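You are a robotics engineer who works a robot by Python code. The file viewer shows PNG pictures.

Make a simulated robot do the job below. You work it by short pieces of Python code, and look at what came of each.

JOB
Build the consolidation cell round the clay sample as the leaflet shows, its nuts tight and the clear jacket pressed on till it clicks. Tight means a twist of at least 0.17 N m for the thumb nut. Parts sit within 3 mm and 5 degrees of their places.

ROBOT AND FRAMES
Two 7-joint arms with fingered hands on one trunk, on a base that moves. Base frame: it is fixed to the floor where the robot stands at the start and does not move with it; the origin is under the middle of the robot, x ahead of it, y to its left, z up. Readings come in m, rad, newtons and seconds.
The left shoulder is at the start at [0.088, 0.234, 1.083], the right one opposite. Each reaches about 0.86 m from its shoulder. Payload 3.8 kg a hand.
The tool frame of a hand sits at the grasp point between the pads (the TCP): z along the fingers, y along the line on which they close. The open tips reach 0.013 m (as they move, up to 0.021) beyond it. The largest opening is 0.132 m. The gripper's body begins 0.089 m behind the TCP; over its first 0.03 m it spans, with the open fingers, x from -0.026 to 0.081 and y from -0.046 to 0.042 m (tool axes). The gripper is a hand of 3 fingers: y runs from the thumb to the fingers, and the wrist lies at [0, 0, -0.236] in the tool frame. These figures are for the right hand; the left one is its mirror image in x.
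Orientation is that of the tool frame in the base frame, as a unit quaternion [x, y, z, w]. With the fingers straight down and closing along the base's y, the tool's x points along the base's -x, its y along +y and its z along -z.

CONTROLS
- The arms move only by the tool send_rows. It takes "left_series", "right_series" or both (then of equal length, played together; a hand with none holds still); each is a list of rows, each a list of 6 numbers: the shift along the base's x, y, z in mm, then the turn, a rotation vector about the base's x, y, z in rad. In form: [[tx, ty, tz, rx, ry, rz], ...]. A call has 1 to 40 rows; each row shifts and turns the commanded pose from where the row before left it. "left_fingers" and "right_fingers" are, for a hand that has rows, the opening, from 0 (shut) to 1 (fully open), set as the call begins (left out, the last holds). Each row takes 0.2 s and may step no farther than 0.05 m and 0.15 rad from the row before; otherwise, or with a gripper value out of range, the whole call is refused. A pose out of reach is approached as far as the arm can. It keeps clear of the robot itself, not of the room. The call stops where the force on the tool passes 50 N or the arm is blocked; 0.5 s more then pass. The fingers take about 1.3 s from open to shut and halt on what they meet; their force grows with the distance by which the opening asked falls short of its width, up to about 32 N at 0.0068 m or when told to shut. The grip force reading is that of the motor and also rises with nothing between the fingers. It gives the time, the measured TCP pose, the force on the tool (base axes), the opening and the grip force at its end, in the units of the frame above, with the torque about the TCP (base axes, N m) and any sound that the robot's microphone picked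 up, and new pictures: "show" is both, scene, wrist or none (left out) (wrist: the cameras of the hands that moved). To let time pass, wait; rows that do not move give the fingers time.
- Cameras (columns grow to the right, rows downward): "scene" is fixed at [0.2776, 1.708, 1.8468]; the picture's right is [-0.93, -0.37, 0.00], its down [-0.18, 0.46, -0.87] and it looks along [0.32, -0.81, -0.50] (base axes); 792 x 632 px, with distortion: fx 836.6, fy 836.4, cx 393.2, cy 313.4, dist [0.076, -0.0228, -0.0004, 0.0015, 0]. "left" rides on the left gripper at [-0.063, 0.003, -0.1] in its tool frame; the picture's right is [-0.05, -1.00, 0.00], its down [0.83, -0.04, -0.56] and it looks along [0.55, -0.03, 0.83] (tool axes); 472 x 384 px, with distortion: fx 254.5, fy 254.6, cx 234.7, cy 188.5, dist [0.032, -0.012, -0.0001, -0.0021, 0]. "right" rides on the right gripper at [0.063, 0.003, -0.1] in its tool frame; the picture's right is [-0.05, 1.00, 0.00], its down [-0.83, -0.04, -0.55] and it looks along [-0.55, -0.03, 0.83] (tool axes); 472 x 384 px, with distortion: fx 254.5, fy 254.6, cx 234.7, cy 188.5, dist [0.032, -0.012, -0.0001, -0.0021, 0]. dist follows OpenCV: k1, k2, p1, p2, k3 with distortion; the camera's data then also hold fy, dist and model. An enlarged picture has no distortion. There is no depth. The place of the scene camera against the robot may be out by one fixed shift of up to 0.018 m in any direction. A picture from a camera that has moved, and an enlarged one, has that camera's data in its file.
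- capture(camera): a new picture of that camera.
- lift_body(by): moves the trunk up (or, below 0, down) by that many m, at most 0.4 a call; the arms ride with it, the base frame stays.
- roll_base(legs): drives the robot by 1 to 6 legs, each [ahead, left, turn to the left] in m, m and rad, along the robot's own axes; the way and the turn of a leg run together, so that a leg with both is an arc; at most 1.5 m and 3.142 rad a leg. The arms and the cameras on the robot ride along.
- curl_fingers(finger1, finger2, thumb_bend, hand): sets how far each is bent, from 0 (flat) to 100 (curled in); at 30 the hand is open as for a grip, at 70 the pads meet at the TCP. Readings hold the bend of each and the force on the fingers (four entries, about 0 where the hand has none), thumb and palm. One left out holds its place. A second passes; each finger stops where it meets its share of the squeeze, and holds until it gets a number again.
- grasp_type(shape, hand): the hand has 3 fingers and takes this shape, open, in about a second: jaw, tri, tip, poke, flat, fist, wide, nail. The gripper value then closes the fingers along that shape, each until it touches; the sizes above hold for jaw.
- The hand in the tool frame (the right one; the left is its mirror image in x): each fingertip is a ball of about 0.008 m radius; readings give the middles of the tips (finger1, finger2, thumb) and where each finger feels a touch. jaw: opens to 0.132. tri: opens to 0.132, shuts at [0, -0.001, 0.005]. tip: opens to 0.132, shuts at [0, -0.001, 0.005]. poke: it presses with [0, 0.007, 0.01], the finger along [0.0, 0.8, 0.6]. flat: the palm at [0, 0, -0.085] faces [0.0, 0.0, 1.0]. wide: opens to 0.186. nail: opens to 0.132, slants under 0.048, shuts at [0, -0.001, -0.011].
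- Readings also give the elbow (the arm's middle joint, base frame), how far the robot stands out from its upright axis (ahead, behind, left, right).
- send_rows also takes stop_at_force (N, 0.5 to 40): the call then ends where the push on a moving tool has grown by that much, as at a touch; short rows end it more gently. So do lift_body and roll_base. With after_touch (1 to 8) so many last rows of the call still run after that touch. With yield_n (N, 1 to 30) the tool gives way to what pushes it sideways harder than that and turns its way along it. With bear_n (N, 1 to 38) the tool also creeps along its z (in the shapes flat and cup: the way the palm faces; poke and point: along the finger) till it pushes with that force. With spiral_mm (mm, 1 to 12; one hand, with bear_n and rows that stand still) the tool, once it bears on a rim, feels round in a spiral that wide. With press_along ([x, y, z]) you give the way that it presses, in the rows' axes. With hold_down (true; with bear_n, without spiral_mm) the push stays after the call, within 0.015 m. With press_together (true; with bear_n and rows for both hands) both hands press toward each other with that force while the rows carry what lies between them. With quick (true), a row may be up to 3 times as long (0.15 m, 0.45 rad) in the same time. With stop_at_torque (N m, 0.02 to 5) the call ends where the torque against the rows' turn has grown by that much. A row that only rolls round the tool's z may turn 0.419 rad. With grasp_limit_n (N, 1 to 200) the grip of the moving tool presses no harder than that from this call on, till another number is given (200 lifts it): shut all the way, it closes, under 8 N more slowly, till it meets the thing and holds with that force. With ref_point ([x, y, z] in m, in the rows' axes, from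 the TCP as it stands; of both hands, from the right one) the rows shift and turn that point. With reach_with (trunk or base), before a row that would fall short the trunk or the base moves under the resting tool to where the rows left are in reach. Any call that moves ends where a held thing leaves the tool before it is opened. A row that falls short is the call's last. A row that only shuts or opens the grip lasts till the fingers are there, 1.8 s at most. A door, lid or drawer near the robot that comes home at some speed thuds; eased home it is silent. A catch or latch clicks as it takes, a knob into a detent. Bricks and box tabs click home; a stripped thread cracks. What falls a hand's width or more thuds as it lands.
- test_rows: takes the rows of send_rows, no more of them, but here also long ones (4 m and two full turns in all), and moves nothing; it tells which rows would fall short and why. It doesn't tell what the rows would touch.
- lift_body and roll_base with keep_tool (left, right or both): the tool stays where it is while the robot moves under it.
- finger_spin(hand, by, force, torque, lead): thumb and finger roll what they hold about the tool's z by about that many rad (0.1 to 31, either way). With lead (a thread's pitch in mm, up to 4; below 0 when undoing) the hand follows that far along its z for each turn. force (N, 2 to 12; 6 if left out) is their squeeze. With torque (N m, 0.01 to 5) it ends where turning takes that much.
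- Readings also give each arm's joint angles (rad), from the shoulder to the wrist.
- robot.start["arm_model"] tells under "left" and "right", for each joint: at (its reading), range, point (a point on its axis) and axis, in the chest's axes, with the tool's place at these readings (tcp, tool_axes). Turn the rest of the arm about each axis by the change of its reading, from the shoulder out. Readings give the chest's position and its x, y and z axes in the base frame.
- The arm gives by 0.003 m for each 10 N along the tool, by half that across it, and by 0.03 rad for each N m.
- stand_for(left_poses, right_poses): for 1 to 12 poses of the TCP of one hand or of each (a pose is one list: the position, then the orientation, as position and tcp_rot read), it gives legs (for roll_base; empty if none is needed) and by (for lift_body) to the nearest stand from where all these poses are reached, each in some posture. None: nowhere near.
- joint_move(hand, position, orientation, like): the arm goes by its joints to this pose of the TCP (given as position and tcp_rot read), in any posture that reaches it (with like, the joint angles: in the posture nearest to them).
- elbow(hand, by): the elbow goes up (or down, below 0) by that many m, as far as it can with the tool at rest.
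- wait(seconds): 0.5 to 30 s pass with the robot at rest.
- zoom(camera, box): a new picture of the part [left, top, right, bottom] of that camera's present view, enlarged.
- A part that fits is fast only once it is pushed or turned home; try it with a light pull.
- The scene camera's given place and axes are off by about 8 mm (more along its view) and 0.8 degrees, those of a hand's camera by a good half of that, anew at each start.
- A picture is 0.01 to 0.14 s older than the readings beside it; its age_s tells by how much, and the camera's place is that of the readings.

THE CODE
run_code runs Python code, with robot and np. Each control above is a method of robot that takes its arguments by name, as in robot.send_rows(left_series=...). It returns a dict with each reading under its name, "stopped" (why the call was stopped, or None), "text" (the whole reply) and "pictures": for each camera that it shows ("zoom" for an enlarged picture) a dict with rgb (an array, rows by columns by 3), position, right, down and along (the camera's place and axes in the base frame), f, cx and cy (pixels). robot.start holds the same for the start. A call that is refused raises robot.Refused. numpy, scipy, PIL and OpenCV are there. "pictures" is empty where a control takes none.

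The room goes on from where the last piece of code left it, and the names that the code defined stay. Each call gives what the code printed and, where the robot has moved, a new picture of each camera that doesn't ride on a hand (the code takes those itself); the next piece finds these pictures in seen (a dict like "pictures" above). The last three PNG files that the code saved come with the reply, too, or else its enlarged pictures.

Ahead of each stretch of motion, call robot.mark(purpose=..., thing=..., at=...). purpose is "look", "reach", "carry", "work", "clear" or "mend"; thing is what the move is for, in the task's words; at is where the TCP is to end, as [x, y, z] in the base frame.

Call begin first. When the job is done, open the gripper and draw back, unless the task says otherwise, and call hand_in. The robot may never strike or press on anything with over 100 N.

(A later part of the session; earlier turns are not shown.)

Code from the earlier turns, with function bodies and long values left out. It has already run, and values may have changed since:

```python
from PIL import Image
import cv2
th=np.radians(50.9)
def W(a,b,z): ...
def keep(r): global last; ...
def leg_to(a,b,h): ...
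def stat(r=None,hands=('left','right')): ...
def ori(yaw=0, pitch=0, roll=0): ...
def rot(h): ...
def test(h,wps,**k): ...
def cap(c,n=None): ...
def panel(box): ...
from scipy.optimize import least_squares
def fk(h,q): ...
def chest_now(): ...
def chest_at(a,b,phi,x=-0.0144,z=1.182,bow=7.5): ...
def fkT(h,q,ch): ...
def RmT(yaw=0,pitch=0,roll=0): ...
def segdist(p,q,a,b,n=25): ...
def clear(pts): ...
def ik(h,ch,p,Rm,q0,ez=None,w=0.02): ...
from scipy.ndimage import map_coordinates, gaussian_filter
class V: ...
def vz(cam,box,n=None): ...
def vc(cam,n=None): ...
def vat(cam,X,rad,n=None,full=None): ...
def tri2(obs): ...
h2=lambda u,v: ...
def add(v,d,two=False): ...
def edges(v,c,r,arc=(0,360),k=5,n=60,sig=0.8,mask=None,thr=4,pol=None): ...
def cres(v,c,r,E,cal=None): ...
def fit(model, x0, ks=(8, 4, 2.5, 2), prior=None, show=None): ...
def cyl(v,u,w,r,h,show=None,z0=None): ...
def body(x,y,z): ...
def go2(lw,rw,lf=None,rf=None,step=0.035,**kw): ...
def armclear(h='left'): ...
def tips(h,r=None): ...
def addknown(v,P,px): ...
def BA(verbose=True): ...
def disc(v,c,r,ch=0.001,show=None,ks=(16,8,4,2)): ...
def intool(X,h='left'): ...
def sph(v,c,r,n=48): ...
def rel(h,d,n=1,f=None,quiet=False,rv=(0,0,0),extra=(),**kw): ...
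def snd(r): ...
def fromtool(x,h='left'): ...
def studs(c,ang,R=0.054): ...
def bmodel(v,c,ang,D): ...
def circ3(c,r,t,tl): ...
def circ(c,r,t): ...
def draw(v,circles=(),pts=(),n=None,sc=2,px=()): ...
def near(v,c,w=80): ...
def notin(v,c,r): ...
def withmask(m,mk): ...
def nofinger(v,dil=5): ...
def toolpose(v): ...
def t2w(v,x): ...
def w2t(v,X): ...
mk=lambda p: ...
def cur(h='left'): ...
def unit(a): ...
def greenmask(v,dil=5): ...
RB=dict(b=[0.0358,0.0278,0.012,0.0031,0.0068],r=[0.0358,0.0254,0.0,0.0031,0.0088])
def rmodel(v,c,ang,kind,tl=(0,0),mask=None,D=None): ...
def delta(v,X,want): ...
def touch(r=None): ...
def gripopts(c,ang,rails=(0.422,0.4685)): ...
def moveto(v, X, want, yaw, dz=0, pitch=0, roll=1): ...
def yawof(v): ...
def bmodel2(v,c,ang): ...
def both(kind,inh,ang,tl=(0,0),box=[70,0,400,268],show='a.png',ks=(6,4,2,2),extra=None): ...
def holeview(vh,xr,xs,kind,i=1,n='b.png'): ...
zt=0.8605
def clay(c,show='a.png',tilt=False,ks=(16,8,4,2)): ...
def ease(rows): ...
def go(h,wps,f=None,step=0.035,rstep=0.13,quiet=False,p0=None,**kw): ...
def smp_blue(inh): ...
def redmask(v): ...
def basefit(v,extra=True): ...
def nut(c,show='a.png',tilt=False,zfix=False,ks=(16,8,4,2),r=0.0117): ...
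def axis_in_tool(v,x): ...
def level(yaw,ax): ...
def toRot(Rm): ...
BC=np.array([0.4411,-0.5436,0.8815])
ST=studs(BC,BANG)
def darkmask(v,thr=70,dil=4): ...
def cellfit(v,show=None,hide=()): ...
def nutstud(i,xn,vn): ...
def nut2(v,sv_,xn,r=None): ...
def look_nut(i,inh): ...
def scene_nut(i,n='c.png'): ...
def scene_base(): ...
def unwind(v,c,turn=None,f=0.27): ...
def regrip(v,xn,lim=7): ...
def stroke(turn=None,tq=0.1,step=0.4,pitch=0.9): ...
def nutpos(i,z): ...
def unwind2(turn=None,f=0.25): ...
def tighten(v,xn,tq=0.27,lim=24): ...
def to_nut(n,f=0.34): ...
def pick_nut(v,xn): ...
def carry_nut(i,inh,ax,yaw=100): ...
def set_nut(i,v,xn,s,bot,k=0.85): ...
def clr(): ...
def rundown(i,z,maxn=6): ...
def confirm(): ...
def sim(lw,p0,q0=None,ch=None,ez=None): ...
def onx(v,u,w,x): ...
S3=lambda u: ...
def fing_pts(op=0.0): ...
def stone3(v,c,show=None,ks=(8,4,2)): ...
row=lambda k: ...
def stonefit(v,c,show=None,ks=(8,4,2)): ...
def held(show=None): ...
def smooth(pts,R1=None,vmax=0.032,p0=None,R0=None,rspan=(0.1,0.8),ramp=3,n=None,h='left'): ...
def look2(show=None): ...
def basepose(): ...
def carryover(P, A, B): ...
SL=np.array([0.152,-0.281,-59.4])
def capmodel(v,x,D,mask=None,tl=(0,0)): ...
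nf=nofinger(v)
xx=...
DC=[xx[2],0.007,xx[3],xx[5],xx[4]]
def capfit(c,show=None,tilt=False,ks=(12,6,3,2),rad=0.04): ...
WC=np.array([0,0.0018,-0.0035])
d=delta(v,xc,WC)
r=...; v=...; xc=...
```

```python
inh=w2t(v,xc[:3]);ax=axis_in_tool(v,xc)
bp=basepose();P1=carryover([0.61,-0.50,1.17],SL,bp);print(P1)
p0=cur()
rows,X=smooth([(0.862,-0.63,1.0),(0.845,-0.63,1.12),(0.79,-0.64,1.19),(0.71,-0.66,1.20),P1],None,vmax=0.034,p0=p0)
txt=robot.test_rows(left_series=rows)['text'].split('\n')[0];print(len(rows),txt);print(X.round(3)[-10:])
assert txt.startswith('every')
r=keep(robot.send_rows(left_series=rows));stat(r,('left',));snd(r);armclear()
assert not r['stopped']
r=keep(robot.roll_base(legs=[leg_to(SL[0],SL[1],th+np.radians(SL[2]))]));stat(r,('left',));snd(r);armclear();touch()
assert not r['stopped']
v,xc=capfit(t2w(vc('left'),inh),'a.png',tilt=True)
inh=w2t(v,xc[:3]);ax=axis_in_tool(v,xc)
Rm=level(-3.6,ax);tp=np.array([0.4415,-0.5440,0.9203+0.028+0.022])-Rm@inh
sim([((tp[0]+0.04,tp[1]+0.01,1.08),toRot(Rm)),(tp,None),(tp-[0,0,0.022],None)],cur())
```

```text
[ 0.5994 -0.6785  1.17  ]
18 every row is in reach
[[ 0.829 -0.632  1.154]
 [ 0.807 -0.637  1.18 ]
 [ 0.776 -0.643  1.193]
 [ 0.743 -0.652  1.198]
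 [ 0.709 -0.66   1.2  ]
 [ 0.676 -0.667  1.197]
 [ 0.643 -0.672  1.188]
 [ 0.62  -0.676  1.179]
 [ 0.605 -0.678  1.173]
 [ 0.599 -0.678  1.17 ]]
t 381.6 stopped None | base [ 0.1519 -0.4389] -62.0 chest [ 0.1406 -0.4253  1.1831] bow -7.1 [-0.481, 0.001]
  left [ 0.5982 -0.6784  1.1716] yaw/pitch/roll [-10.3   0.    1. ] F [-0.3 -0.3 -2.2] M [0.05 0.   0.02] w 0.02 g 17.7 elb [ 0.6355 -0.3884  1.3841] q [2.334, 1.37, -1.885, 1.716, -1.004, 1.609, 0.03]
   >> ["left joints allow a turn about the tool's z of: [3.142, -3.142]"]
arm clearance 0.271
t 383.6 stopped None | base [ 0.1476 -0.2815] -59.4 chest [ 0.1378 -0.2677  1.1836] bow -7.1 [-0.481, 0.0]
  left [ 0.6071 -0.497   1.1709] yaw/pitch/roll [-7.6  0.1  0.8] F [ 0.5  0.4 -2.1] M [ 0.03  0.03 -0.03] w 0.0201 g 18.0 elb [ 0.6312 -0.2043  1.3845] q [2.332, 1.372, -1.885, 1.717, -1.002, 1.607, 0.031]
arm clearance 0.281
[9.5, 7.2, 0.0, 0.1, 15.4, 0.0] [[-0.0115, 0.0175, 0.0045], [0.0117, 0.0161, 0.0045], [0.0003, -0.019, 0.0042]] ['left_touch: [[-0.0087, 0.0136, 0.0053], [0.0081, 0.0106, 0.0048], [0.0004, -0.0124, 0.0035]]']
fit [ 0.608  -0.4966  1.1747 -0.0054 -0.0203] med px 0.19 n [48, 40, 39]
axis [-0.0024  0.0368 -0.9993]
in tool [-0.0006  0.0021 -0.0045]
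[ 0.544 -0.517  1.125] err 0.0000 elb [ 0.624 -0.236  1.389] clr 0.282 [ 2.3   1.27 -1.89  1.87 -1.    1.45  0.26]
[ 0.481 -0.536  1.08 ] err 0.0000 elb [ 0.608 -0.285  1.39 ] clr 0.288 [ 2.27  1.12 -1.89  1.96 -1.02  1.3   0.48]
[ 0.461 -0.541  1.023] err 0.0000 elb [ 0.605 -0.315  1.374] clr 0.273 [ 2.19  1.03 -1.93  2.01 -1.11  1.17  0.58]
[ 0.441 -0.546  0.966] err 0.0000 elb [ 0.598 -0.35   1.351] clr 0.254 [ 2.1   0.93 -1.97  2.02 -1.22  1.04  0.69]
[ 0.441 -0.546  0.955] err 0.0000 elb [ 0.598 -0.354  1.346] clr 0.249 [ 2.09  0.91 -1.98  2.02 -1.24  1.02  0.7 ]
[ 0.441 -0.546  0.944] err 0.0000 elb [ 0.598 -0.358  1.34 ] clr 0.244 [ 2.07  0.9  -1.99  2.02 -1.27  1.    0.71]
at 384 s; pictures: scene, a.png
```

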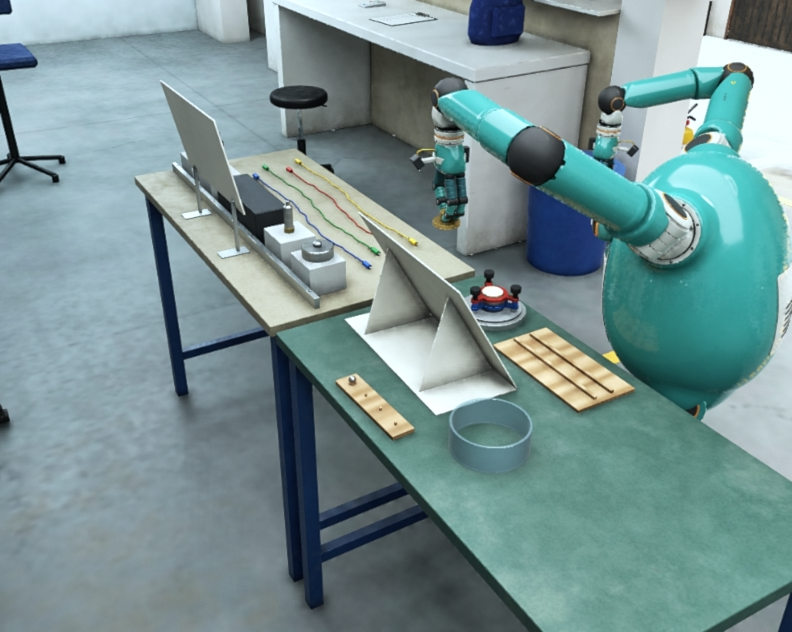

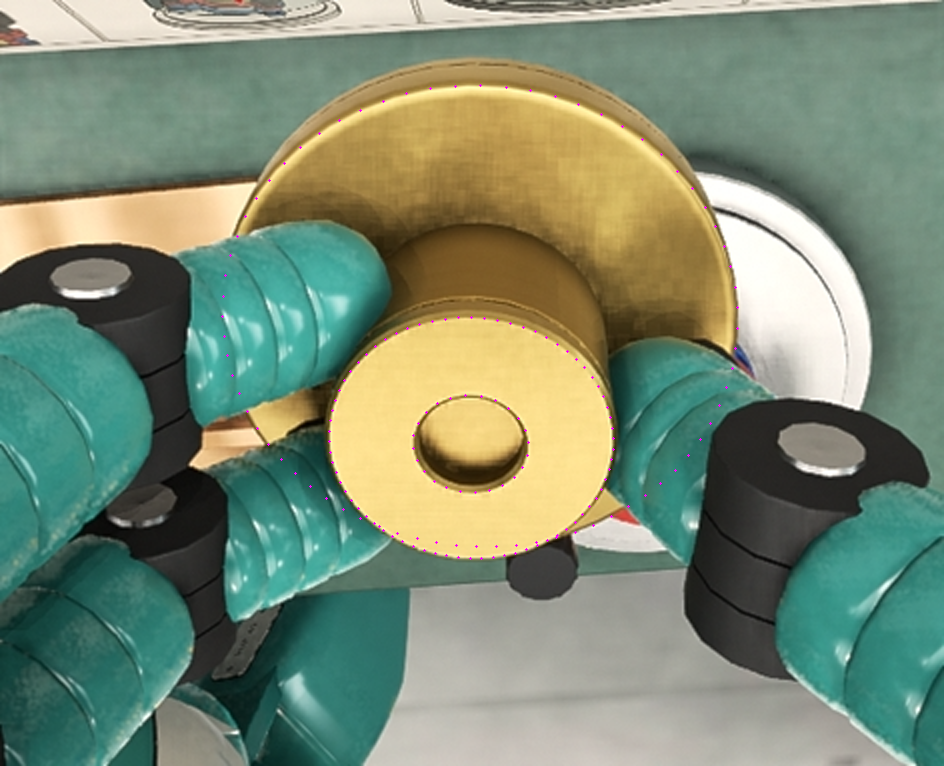

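```python
tp=np.array([0.4418,-0.5438,0.9203+0.028+0.011])-Rm@inh
rows,X=smooth([(tp[0]+0.06,tp[1]+0.015,1.11),(tp[0]+0.006,tp[1]+0.002,1.03),(tp[0],tp[1],0.985),tp],toRot(Rm),vmax=0.032)
txt=robot.test_rows(left_series=rows)['text'].split('\n')[0];print(len(rows),txt);assert txt.startswith('every')
r=keep(robot.send_rows(left_series=rows));stat(r,('left',));snd(r);armclear()
def look3(show=None):
    v,xc=capfit(t2w(vc('left'),inh),None,tilt=True,rad=0.048)
    vb=vz('left',[105,0,365,212])
    hide=[([xc[0],xc[1],xc[2]-0.021],0.0281),([xc[0],xc[1],xc[2]-0.028],0.0281),(list(xc[:3]),0.014),([ST[0][0],ST[0][1],0.9457],0.013),([BC[0],BC[1],0.9203],0.0256)]
    xb=cellfit(vb,show=show,hide=hide)
    cr=np.array([xb[0]+xb[3],xb[1]+xb[4],xb[2]+0.0368])
    bot=xc[:3]+0.028*np.array([xc[3],xc[4],-1])
    print('ring - cap bottom',(cr-bot)*1000,'base - cap',(xb[:2]-bot[:2])*1000,'tilt',np.degrees(xc[3:]))
    return v,xc,xb,bot
v,xc,xb,bot=look3('a.png')
vat('scene',[BC[0],BC[1],0.93],0.05,'b.png')
```

```text
13 every row is in reach
t 386.6 stopped None | base [ 0.1476 -0.2813] -59.4 chest [ 0.1368 -0.265   1.1827] bow -6.9 [-0.481, 0.0]
  left [ 0.4405 -0.544   0.9561] yaw/pitch/roll [-3.6 -0.2  2.2] F [ 0.1 -0.3 -2.1] M [0.02 0.02 0.02] w 0.0201 g 18.1 elb [ 0.5961 -0.3494  1.346 ] q [2.087, 0.909, -1.984, 2.018, -1.234, 1.021, 0.696]
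   >> ["left joints allow a turn about the tool's z of: [3.665, -2.793]"]
arm clearance 0.251
fit [ 0.4432 -0.5441  0.9616 -0.0601  0.02  ] med px 0.23 n [49, 29, 21]
axis [-0.0659  0.0223 -0.9976]
in tool [-0.0022  0.0021 -0.0073]
fit [ 0.441  -0.5435  0.8806  0.0016 -0.0005] med px 0.24 n [43, 43, 24, 0, 0, 0, 3]
ring - cap bottom [  1.0571  -0.5001 -16.2524] base - cap [-0.5767 -0.013 ] tilt [-3.4412  1.1466]
at 387 s; pictures: scene, a.png, b.png
```

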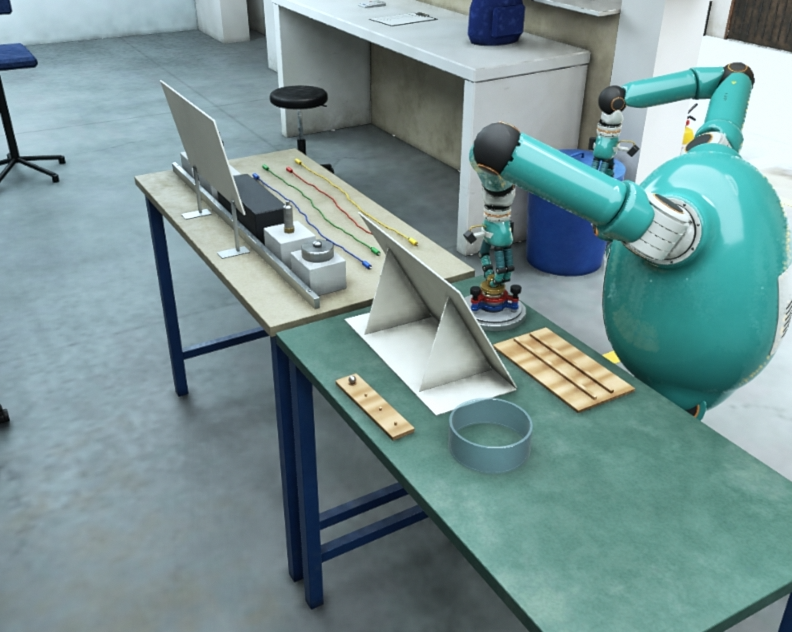

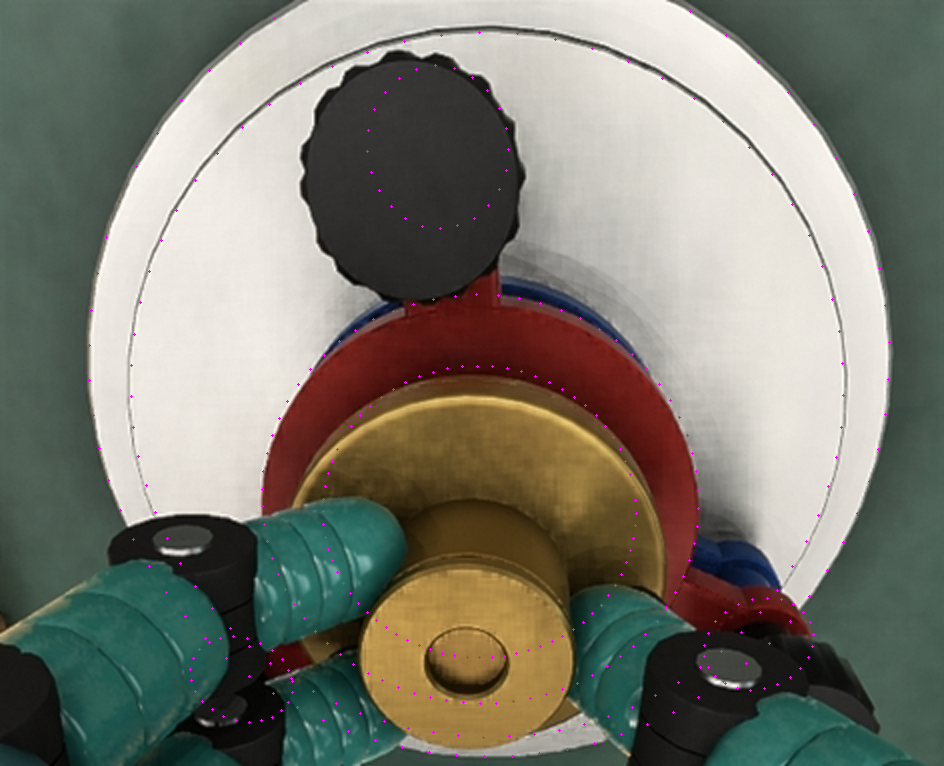

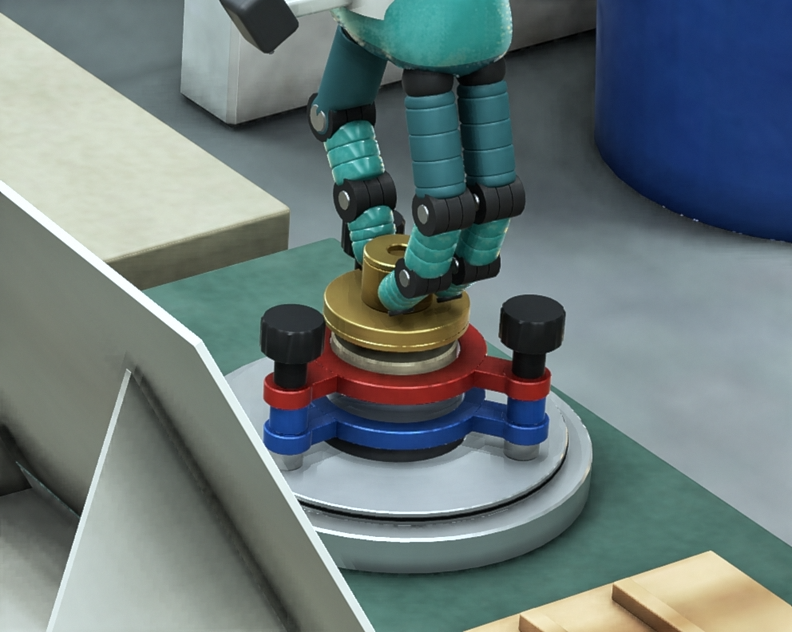

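```python
v=vat('left',t2w(vc('left'),inh)-[0,0,0.012],0.036);nf=nofinger(v)
c=t2w(v,inh)
xc=fit(lambda x:capmodel(v,x[:3],DC,mask=nf,tl=x[3:5]),list(c)+[0,0],ks=(4,3,2),show='a.png');print(w2t(v,xc[:3]),np.degrees(xc[3:]))
def scene_cap(zb,show='b.png'):
    vs=vat('scene',[BC[0],BC[1],0.925],0.04);nfs=nofinger(vs)
    xrs=fit(lambda x:[(vs,(x[0],x[1],0.9188),RB['r'][0],dict(n=60,arc=(35,100),mask=nfs))]+[(vs,(x[0]+s[0]-BC[0],x[1]+s[1]-BC[1],0.9188),RB['r'][4],dict(n=40,arc=(-30,150),mask=nfs)) for s in ST[:2]],[0.4421,-0.5433],ks=(5,3,2))
    xss=fit(lambda x:[(vs,(x[0],x[1],x[2]+0.007),0.028,dict(n=80,arc=(-70,170),mask=nfs)),(vs,(x[0],x[1],x[2]+0.0005),0.028,dict(n=60,arc=(-15,140),mask=nfs))],list(xrs)+[zb],ks=(6,4,3,2),show=show,prior=lambda x:[(np.dot(x[:2]-xrs,[0.488,0.874]))/0.0005])
    print('ring-cap lateral (along -0.874,0.488)',np.dot(xrs-xss[:2],[-0.874,0.488])*1000,'cap bottom z',xss[2]);return xrs,xss
scene_cap(0.932)
```

```text
fit [ 0.4416 -0.5438  0.9587  0.0019  0.0023] med px 0.19 n [50, 52, 40]
[-0.0005  0.0021 -0.0044] [0.1082 0.1312]
fit [ 0.4418 -0.5431] med px 0.17 n [60, 39, 37]
fit [ 0.4431 -0.5439  0.9317] med px 0.48 n [47, 34]
ring-cap lateral (along -0.874,0.488) 1.5690677949909255 cap bottom z 0.9317213793436091
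at 387 s; pictures: a.png, b.png
```

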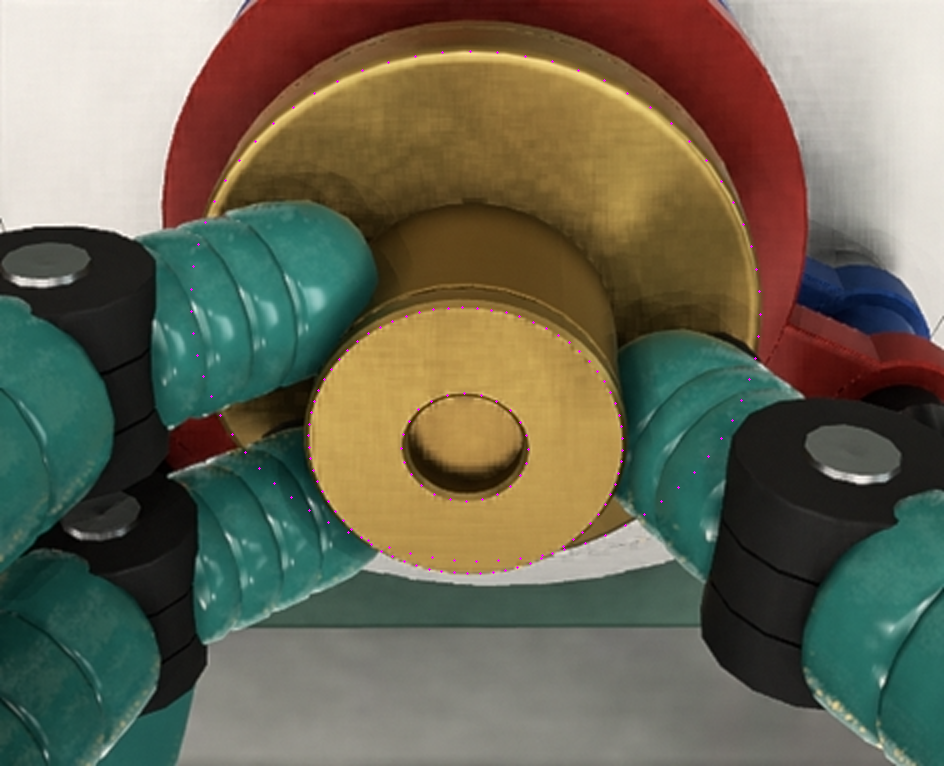

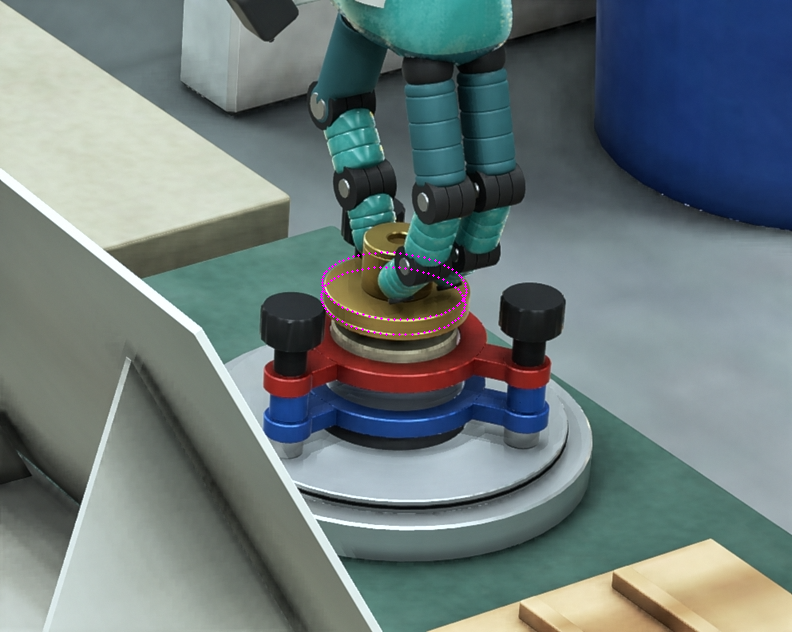

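```python
r=rel('left',(-0.0004,0.0001,-0.006),n=2,extra=[(0,0,-0.0015)]*6,stop_at_force=2.5);touch()
v=vat('left',t2w(vc('left'),inh)-[0,0,0.012],0.04);nf=nofinger(v)
xc=fit(lambda x:capmodel(v,x[:3],DC,mask=nf,tl=x[3:5]),list(t2w(v,inh))+[0,0],ks=(4,3,2));print(w2t(v,xc[:3]),np.degrees(xc[3:]))
hs=[notin(v,[xc[0],xc[1],xc[2]-h],0.0281) for h in (0.021,0.028)]+[notin(v,[ST[0][0],ST[0][1],0.9457],0.013)];m0=lambda p: nf(p) and all(h(p) for h in hs)
xr=fit(lambda x:[(v,(x[0],x[1],xc[2]-0.0301),RB['r'][0],dict(n=160,mask=m0,arc=(-100,100)))],xc[:2],ks=(8,4,2,2),show='a.png');print((xr-xc[:2])*1000)
vat('scene',[BC[0],BC[1],0.925],0.04,'b.png')
```

```text
t 388.7 stopped stopped in row 8 (left hand): the force on the tool changed by as much as was asked; the commanded pose now lies on the row's line, as far along as the tool got | base [ 0.1476 -0.2813] -59.4 chest [ 0.1367 -0.2648  1.1827] bow -6.9 [-0.482, 0.0]
  left [ 0.441  -0.5443  0.9438] yaw/pitch/roll [-3.7 -0.2  1.9] F [-0.5 -0.  -1.7] M [ 0.01  0.01 -0.02] w 0.02 g 18.0 elb [ 0.598  -0.3589  1.3425] q [2.068, 0.897, -1.993, 2.016, -1.258, 1.002, 0.707]
   >> ["left joints allow a turn about the tool's z of: [3.665, -2.793]", "stopped in row 8 (left hand): the force on the tool changed by as much as was asked; the commanded pose now lies on the row's line, as far along as the tool got"]
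[10.7, 7.5, 0.0, 0.0, 16.0, 0.0] [[-0.0115, 0.0175, 0.0045], [0.0117, 0.0161, 0.0045], [-0.0001, -0.0172, 0.0028]] ['left_touch: [[-0.0096, 0.0121, 0.0049], [0.0082, 0.0112, 0.005], [0.0002, -0.0128, 0.0036]]']
fit [ 0.4412 -0.543   0.9494  0.0052 -0.0046] med px 0.21 n [47, 47, 40]
[-0.0005  0.0022 -0.0045] [ 0.2991 -0.2615]
fit [ 0.4411 -0.5432] med px 0.13 n [110]
[-0.085  -0.2067]
at 389 s; pictures: scene, a.png, b.png
```

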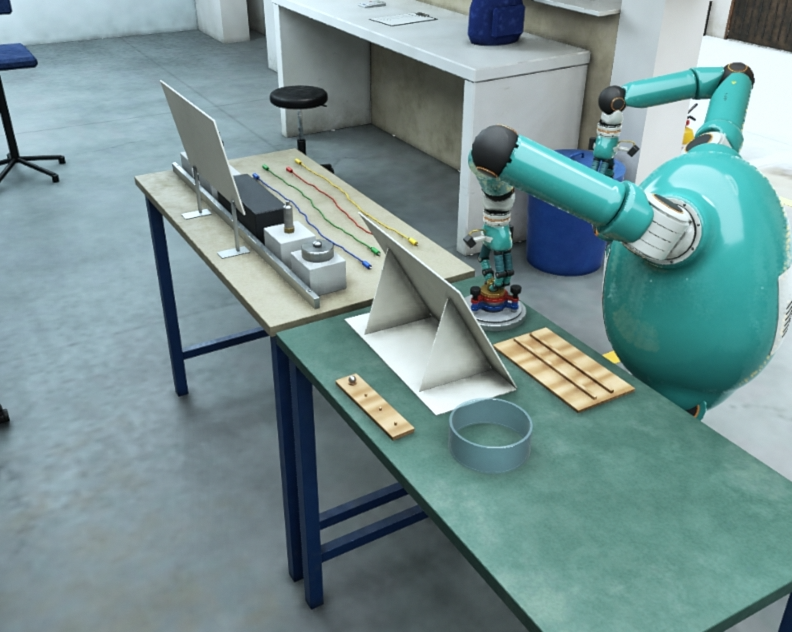

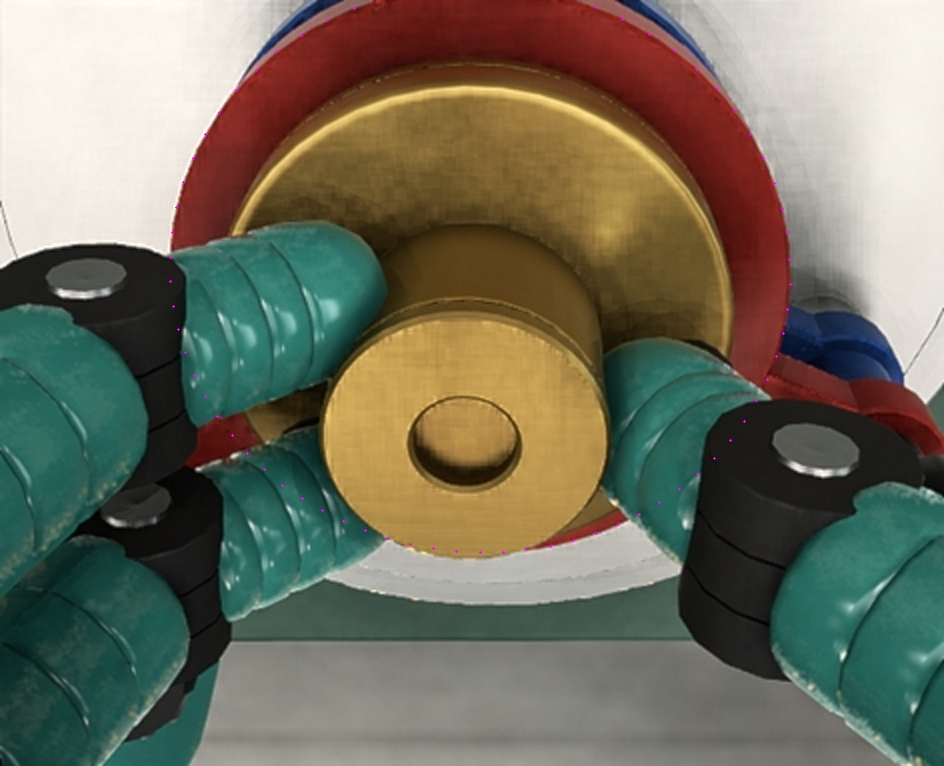

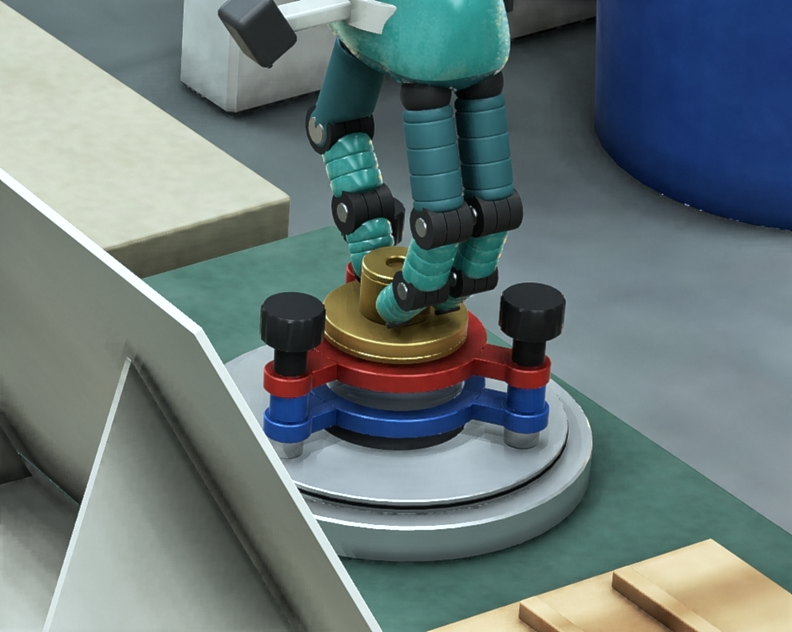

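```python
XB=np.array([0.865,-0.4318,0.8797])
p0=cur();tpb=np.array([XB[0],XB[1]-0.002,0.925])
wp=[(p0[0],p0[1],0.99),(p0[0]+0.025,p0[1]+0.008,1.08),(0.58,-0.50,1.165),(0.71,-0.465,1.19),(0.815,-0.44,1.165),(0.858,-0.434,1.07),(tpb[0],tpb[1],0.98),tpb]
sim([(w,ori(-8,0,1)) for w in wp[3:]]+[((XB[0],XB[1],0.884),None)],p0)
rel('left',(0,0,-0.0006),n=1,quiet=True)
robot.mark(purpose='clear',thing='loading cap',at=list(W(BC[0],BC[1],0.99)))
r=keep(robot.send_rows(left_series=[[0.]*6],left_fingers=0.27));stat(r,('left',));touch()
v,xc=capfit(xc,'a.png',tilt=True,ks=(4,3,2))
rows,X=smooth(wp,ori(-8,0,1),vmax=0.038)
txt=robot.test_rows(left_series=rows)['text'].split('\n')[0];print(len(rows),txt)
```

```text
[ 0.575 -0.505  1.067] err 0.0000 elb [ 0.638 -0.225  1.365] clr 0.235 [ 2.2   1.32 -1.95  1.91 -1.1   1.34  0.21]
[ 0.71  -0.465  1.19 ] err 0.0000 elb [ 0.638 -0.184  1.371] clr 0.271 [ 2.29  1.44 -1.92  1.44 -1.07  1.72 -0.3 ]
[ 0.762 -0.452  1.178] err 0.0000 elb [ 0.644 -0.187  1.361] clr 0.257 [ 2.23  1.44 -1.94  1.29 -1.11  1.72 -0.47]
[ 0.815 -0.44   1.165] err 0.0000 elb [ 0.648 -0.201  1.351] clr 0.243 [ 2.15  1.41 -1.95  1.09 -1.12  1.71 -0.65]
[ 0.836 -0.437  1.118] err 0.0000 elb [ 0.656 -0.203  1.333] clr 0.217 [ 2.05  1.41 -1.97  1.08 -1.11  1.61 -0.7 ]
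[ 0.858 -0.434  1.07 ] err 0.0000 elb [ 0.663 -0.211  1.314] clr 0.188 [ 1.94  1.39 -1.98  1.03 -1.09  1.51 -0.76]
[ 0.861 -0.434  1.025] err 0.0000 elb [ 0.669 -0.212  1.298] clr 0.161 [ 1.86  1.39 -1.99  1.06 -1.08  1.41 -0.76]
[ 0.865 -0.434  0.98 ] err 0.0000 elb [ 0.673 -0.217  1.281] clr 0.132 [ 1.77  1.36 -1.99  1.06 -1.06  1.32 -0.76]
[ 0.865 -0.434  0.952] err 0.0000 elb [ 0.675 -0.221  1.27 ] clr 0.114 [ 1.71  1.35 -1.99  1.06 -1.05  1.26 -0.76]
[ 0.865 -0.434  0.925] err 0.0000 elb [ 0.677 -0.226  1.257] clr 0.096 [ 1.66  1.33 -1.99  1.05 -1.04  1.2  -0.77]
[ 0.865 -0.433  0.905] err 0.0000 elb [ 0.678 -0.229  1.248] clr 0.083 [ 1.62  1.31 -1.99  1.05 -1.03  1.16 -0.77]
[ 0.865 -0.432  0.884] err 0.0000 elb [ 0.679 -0.233  1.238] clr 0.070 [ 1.58  1.29 -1.99  1.03 -1.02  1.13 -0.78]
t 390.1 stopped None | base [ 0.1476 -0.2813] -59.4 chest [ 0.1367 -0.2648  1.1827] bow -6.9 [-0.482, 0.0]
  left [ 0.4395 -0.5438  0.9439] yaw/pitch/roll [-3.5 -0.2  2.3] F [ 0.2 -0.2  0. ] M [-0.    0.02  0.03] w 0.0356 g 0.1 elb [ 0.5982 -0.3571  1.3399] q [2.068, 0.899, -1.995, 2.018, -1.26, 1.002, 0.707]
[0.0, 0.0, 0.0, 0.0, 0.0, 0.0] [[-0.0115, 0.0259, 0.0055], [0.012, 0.0254, 0.005], [-0.0006, -0.0273, 0.004]] []
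fit [ 0.4417 -0.5426  0.9483 -0.0363 -0.0077] med px 0.26 n [41, 42, 36]
axis [-0.0415  0.0476 -0.998 ]
in tool [ 0.0004  0.0013 -0.0039]
24 every row is in reach
at 390 s; pictures: scene, a.png
```

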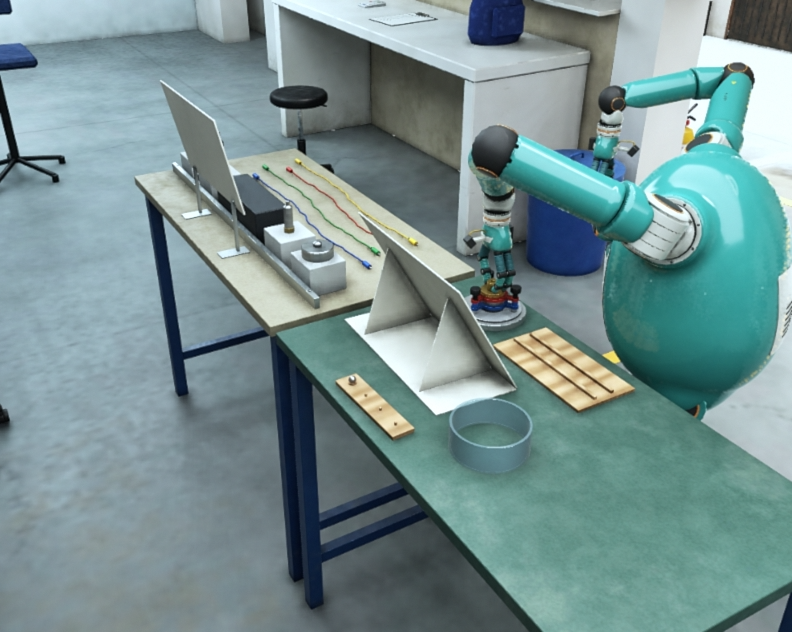

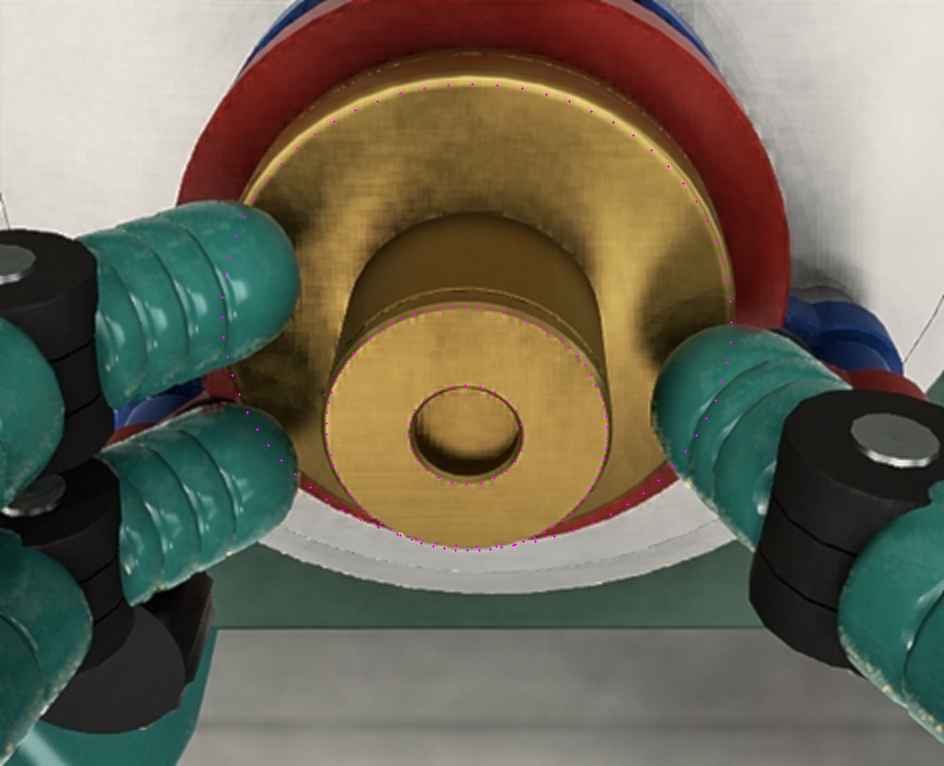

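```python
robot.mark(purpose='reach',thing='steel ball',at=list(W(XB[0],XB[1],0.884)))
r=keep(robot.send_rows(left_series=rows,left_fingers=0.22));stat(r,('left',));snd(r);armclear()
def ballfit(c,show=None,rb=0.008,ks=(20,10,5,3,2),free=False,rad=0.02,v=None,mask=None):
    v=v or vat('left',np.array(c[:3]),rad);nf=nofinger(v,3)
    if v.g is None: v.g=np.stack([gaussian_filter(v.rgb[...,i].astype(float),0.8) for i in range(3)],-1)
    x=np.array(c[:3],float)
    for k in ks:
        P=v.proj(sph(v,x,rb,72));C=v.proj(x)[0];N=P-C;N/=np.linalg.norm(N,axis=1)[:,None];s=np.arange(-k,k+.01,0.25);E=[];I=[]
        for i,(p,nn) in enumerate(zip(P,N)):
            if not(k+2<p[0]<v.rgb.shape[1]-k-3 and k+2<p[1]<v.rgb.shape[0]-k-3) or not nf(p) or (mask and not mask(p)): continue
            xy=p+s[:,None]*nn;prof=np.stack([map_coordinates(v.g[...,j],[xy[:,1],xy[:,0]],order=1) for j in range(3)],-1)
            g=gaussian_filter(np.linalg.norm(prof[4:]-prof[:-4],axis=1),1.0);j=np.argmax(g)
            if g[j]>3 and 0<j<len(g)-1: E.append(p+s[j+2]*nn);I.append(i)
        E=np.array(E)
        def f(y):
            Q=v.proj(sph(v,y,rb,72))[I];return np.sum((E-Q)*N[I],1)
        sol=least_squares(f,x,loss='cauchy',f_scale=max(0.4,k/5),x_scale=0.001);x=sol.x
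    print('ball',x.round(4),'med %.2f'%np.median(np.abs(sol.fun)),len(I),'in tool',w2t(v,x) if v.cam!='scene' else '')
    if show:
        im=cv2.resize(v.rgb,None,fx=2,fy=2,interpolation=cv2.INTER_CUBIC).copy()
        for u in v.proj(sph(v,x,rb,48)): cv2.circle(im,tuple(int(round((q+.5)*2-.5)) for q in u),1,(255,0,255),-1)
        Image.fromarray(im).save(show)
    return v,x
v,xb=ballfit(XB,'a.png')
vat('scene',XB,0.03,'b.png');vat('scene',[BC[0],BC[1],0.925],0.04,'c.png')
```

```text
t 395.4 stopped None | base [ 0.1476 -0.2813] -59.4 chest [ 0.1363 -0.2655  1.1837] bow -6.8 [-0.482, 0.0]
  left [ 0.8638 -0.4345  0.9243] yaw/pitch/roll [-7.7  0.1  0.9] F [0.6 0.2 0.5] M [-0.01  0.01  0.  ] w 0.0286 g 0.1 elb [ 0.6797 -0.2251  1.2541] q [1.641, 1.326, -1.963, 1.058, -1.059, 1.21, -0.756]
   >> ["left joints allow a turn about the tool's z of: [2.269, -3.84]"]
arm clearance 0.095
ball [ 0.8645 -0.4332  0.879 ] med 0.24 69 in tool [-0.0006  0.0027  0.0455]
at 395 s; pictures: scene, a.png, b.png, c.png
```

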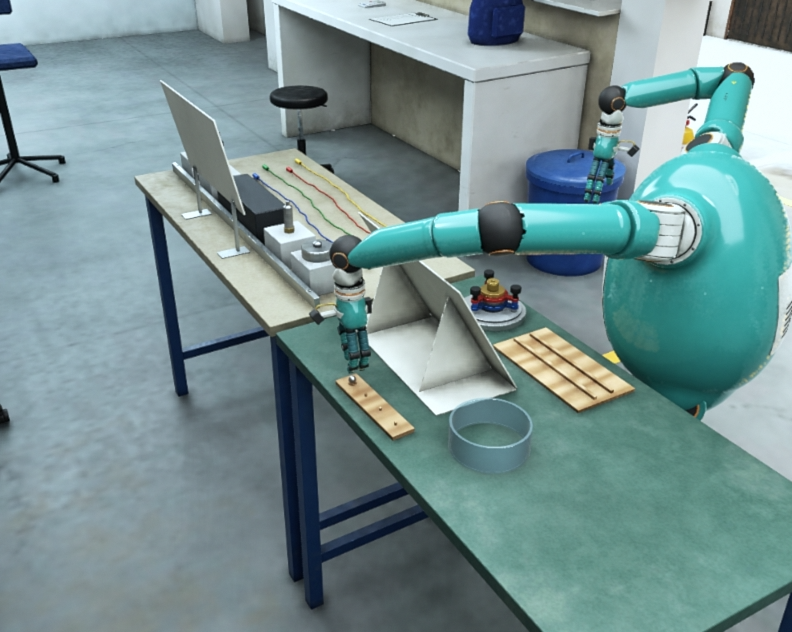

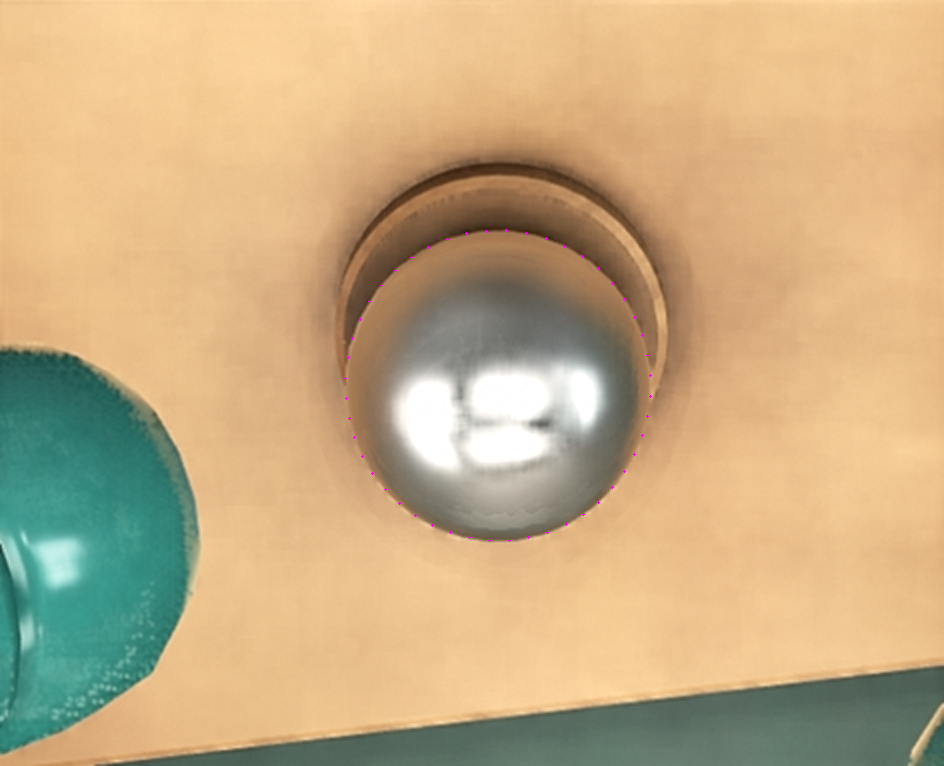

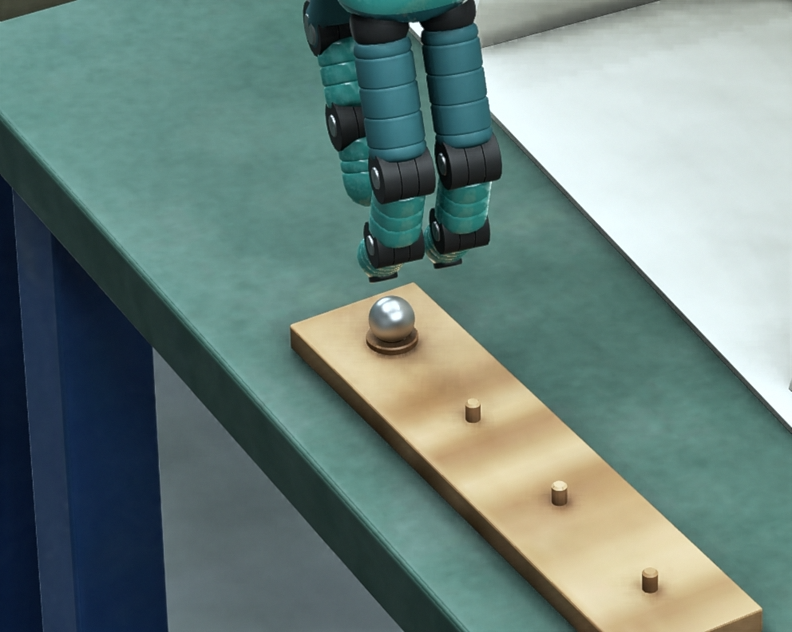

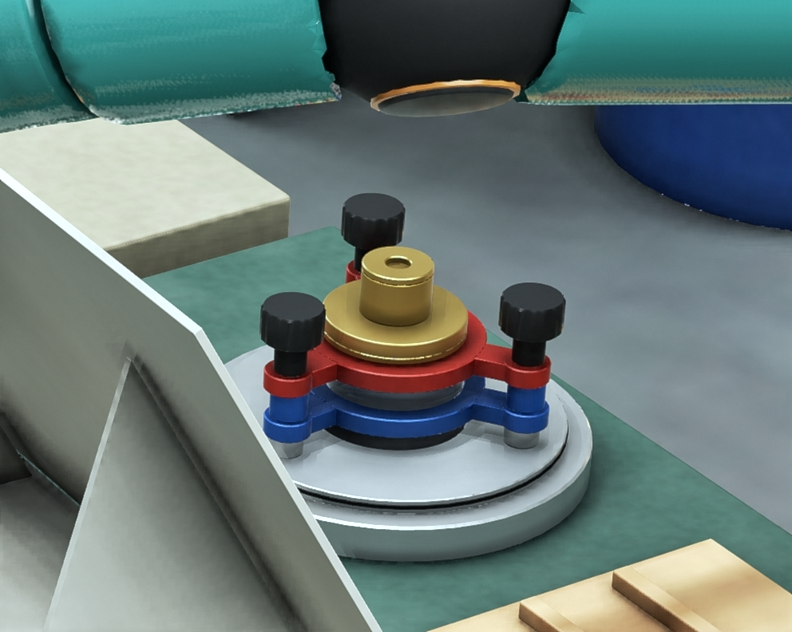

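```python
xs_=fit(lambda x:[(v,(x[0],x[1],x[2]),x[3],dict(n=60,arc=(-75,65))),(v,(x[0],x[1],x[2]),x[4],dict(n=60,arc=(-70,60)))],[xb[0],xb[1],0.8735,0.009,0.008],ks=(8,4,2),show='b.png',prior=lambda x:[(x[0]-xb[0])/0.0001])
WB=np.array([0,0.0025,0.0055])
d=delta(v,xb,WB);print(d)
rel('left',(d[0],d[1],d[2]+0.016),n=2,f=0.18,extra=[(0,0,-0.007),(0,0,-0.003)]);armclear()
v,xb=ballfit(xb,'a.png')
```

```text
fit [ 0.8645 -0.4332  0.8724  0.0091  0.0084] med px 0.15 n [60, 57]
[ 0.0006  0.0008 -0.0399]
t 396.6 stopped None | base [ 0.1476 -0.2813] -59.4 chest [ 0.1364 -0.2655  1.1837] bow -6.8 [-0.482, 0.0]
  left [ 0.8642 -0.4345  0.8907] yaw/pitch/roll [-7.7  0.1  0.9] F [0.2 0.  0.4] M [0.04 0.   0.07] w 0.0228 g 0.1 elb [ 0.6784 -0.2299  1.2379] q [1.566, 1.293, -1.953, 1.028, -1.047, 1.152, -0.77]
   >> ["left joints allow a turn about the tool's z of: [2.269, -3.84]"]
arm clearance 0.073
ball [ 0.8644 -0.432   0.8794] med 0.16 66 in tool [0.0006 0.0019 0.0119]
at 397 s; pictures: scene, b.png, a.png
```

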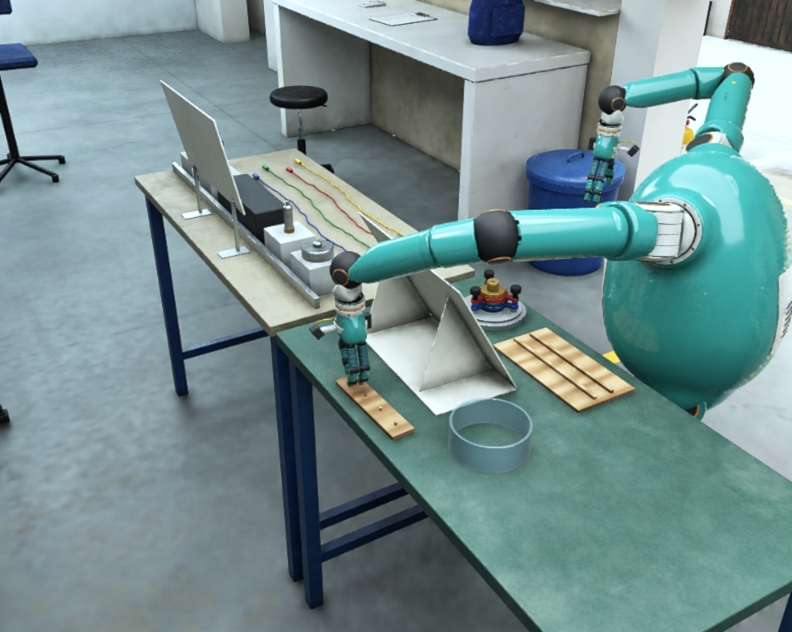

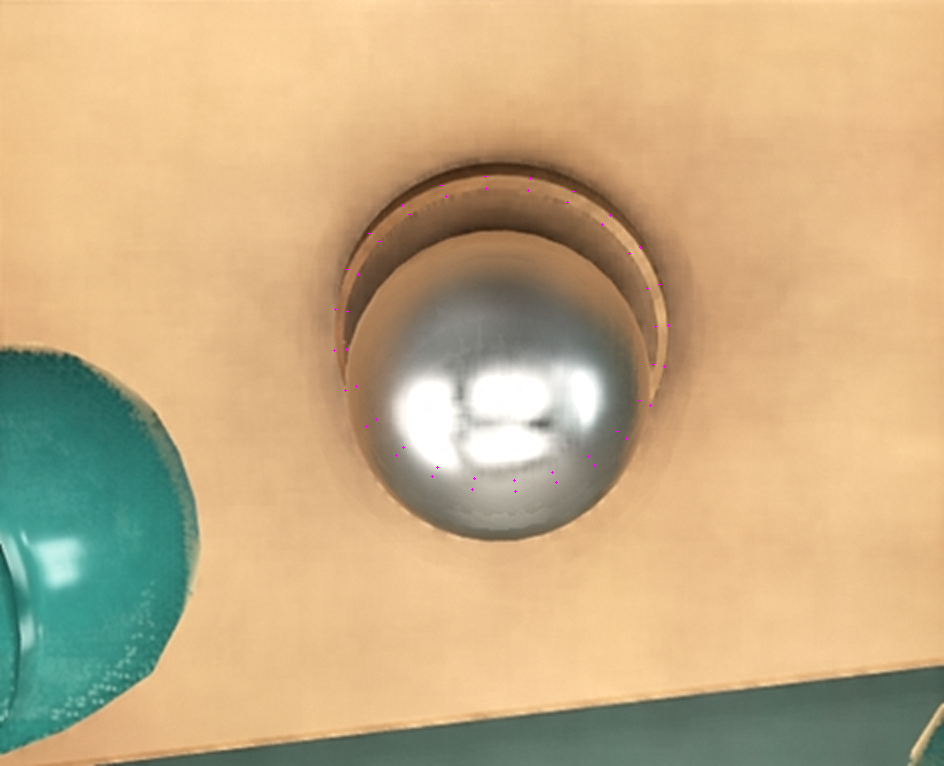

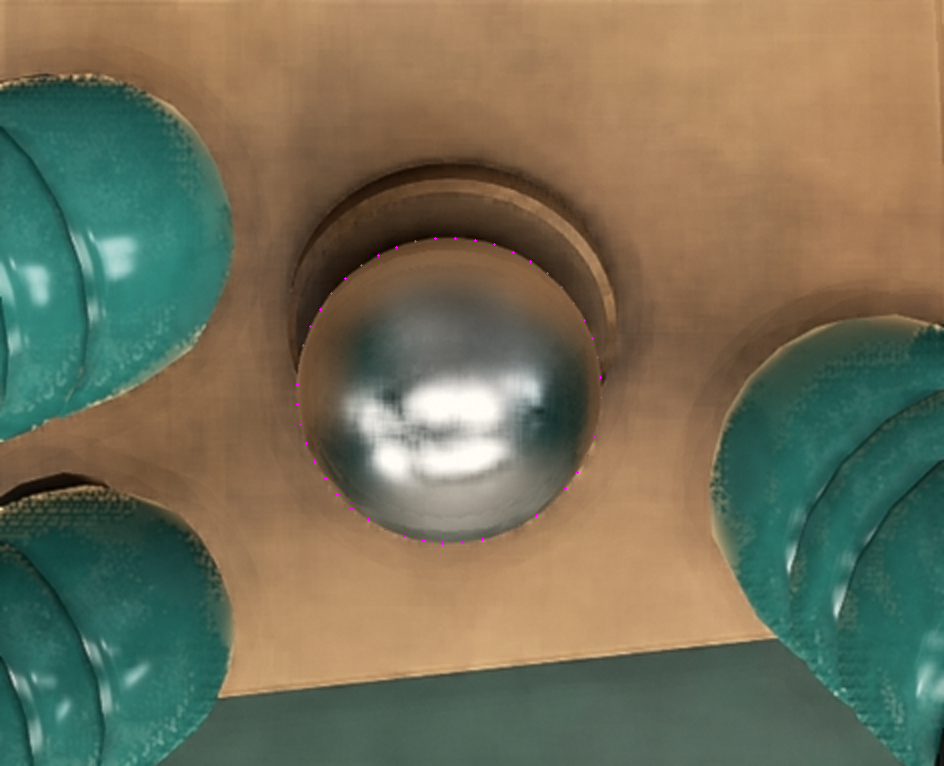

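```python
d=delta(v,xb,WB);print(d)
r=rel('left',(d[0],d[1],-0.003),n=1,extra=[(0,0,-0.0013)]*6,stop_at_force=1.8);touch();armclear()
v,xb=ballfit(xb,'a.png')
```

```text
[-0.0007 -0.0004 -0.0064]
t 398.0 stopped stopped in row 5 (left hand): the force on the tool changed by as much as was asked; the commanded pose now lies on the row's line, as far along as the tool got | base [ 0.1476 -0.2813] -59.4 chest [ 0.1363 -0.2656  1.1836] bow -6.8 [-0.482, -0.001]
  left [ 0.8646 -0.4348  0.8866] yaw/pitch/roll [-7.7  0.1  0.9] F [ 0.4 -0.5  0.5] M [-0.03 -0.03 -0.03] w 0.0229 g 0.1 elb [ 0.6796 -0.2352  1.237 ] q [1.557, 1.288, -1.951, 1.03, -1.049, 1.141, -0.766]
   >> ["left joints allow a turn about the tool's z of: [2.269, -3.84]", "stopped in row 5 (left hand): the force on the tool changed by as much as was asked; the commanded pose now lies on the row's line, as far along as the tool got"]
[0.1, 0.0, 0.0, 0.0, 0.1, 0.0] [[-0.0122, 0.0211, 0.0048], [0.0114, 0.0197, 0.006], [0.0006, -0.0214, 0.0037]] []
arm clearance 0.070
ball [ 0.8646 -0.4329  0.8788] med 0.22 70 in tool [-0.0003  0.0028  0.0064]
at 398 s; pictures: scene, a.png
```

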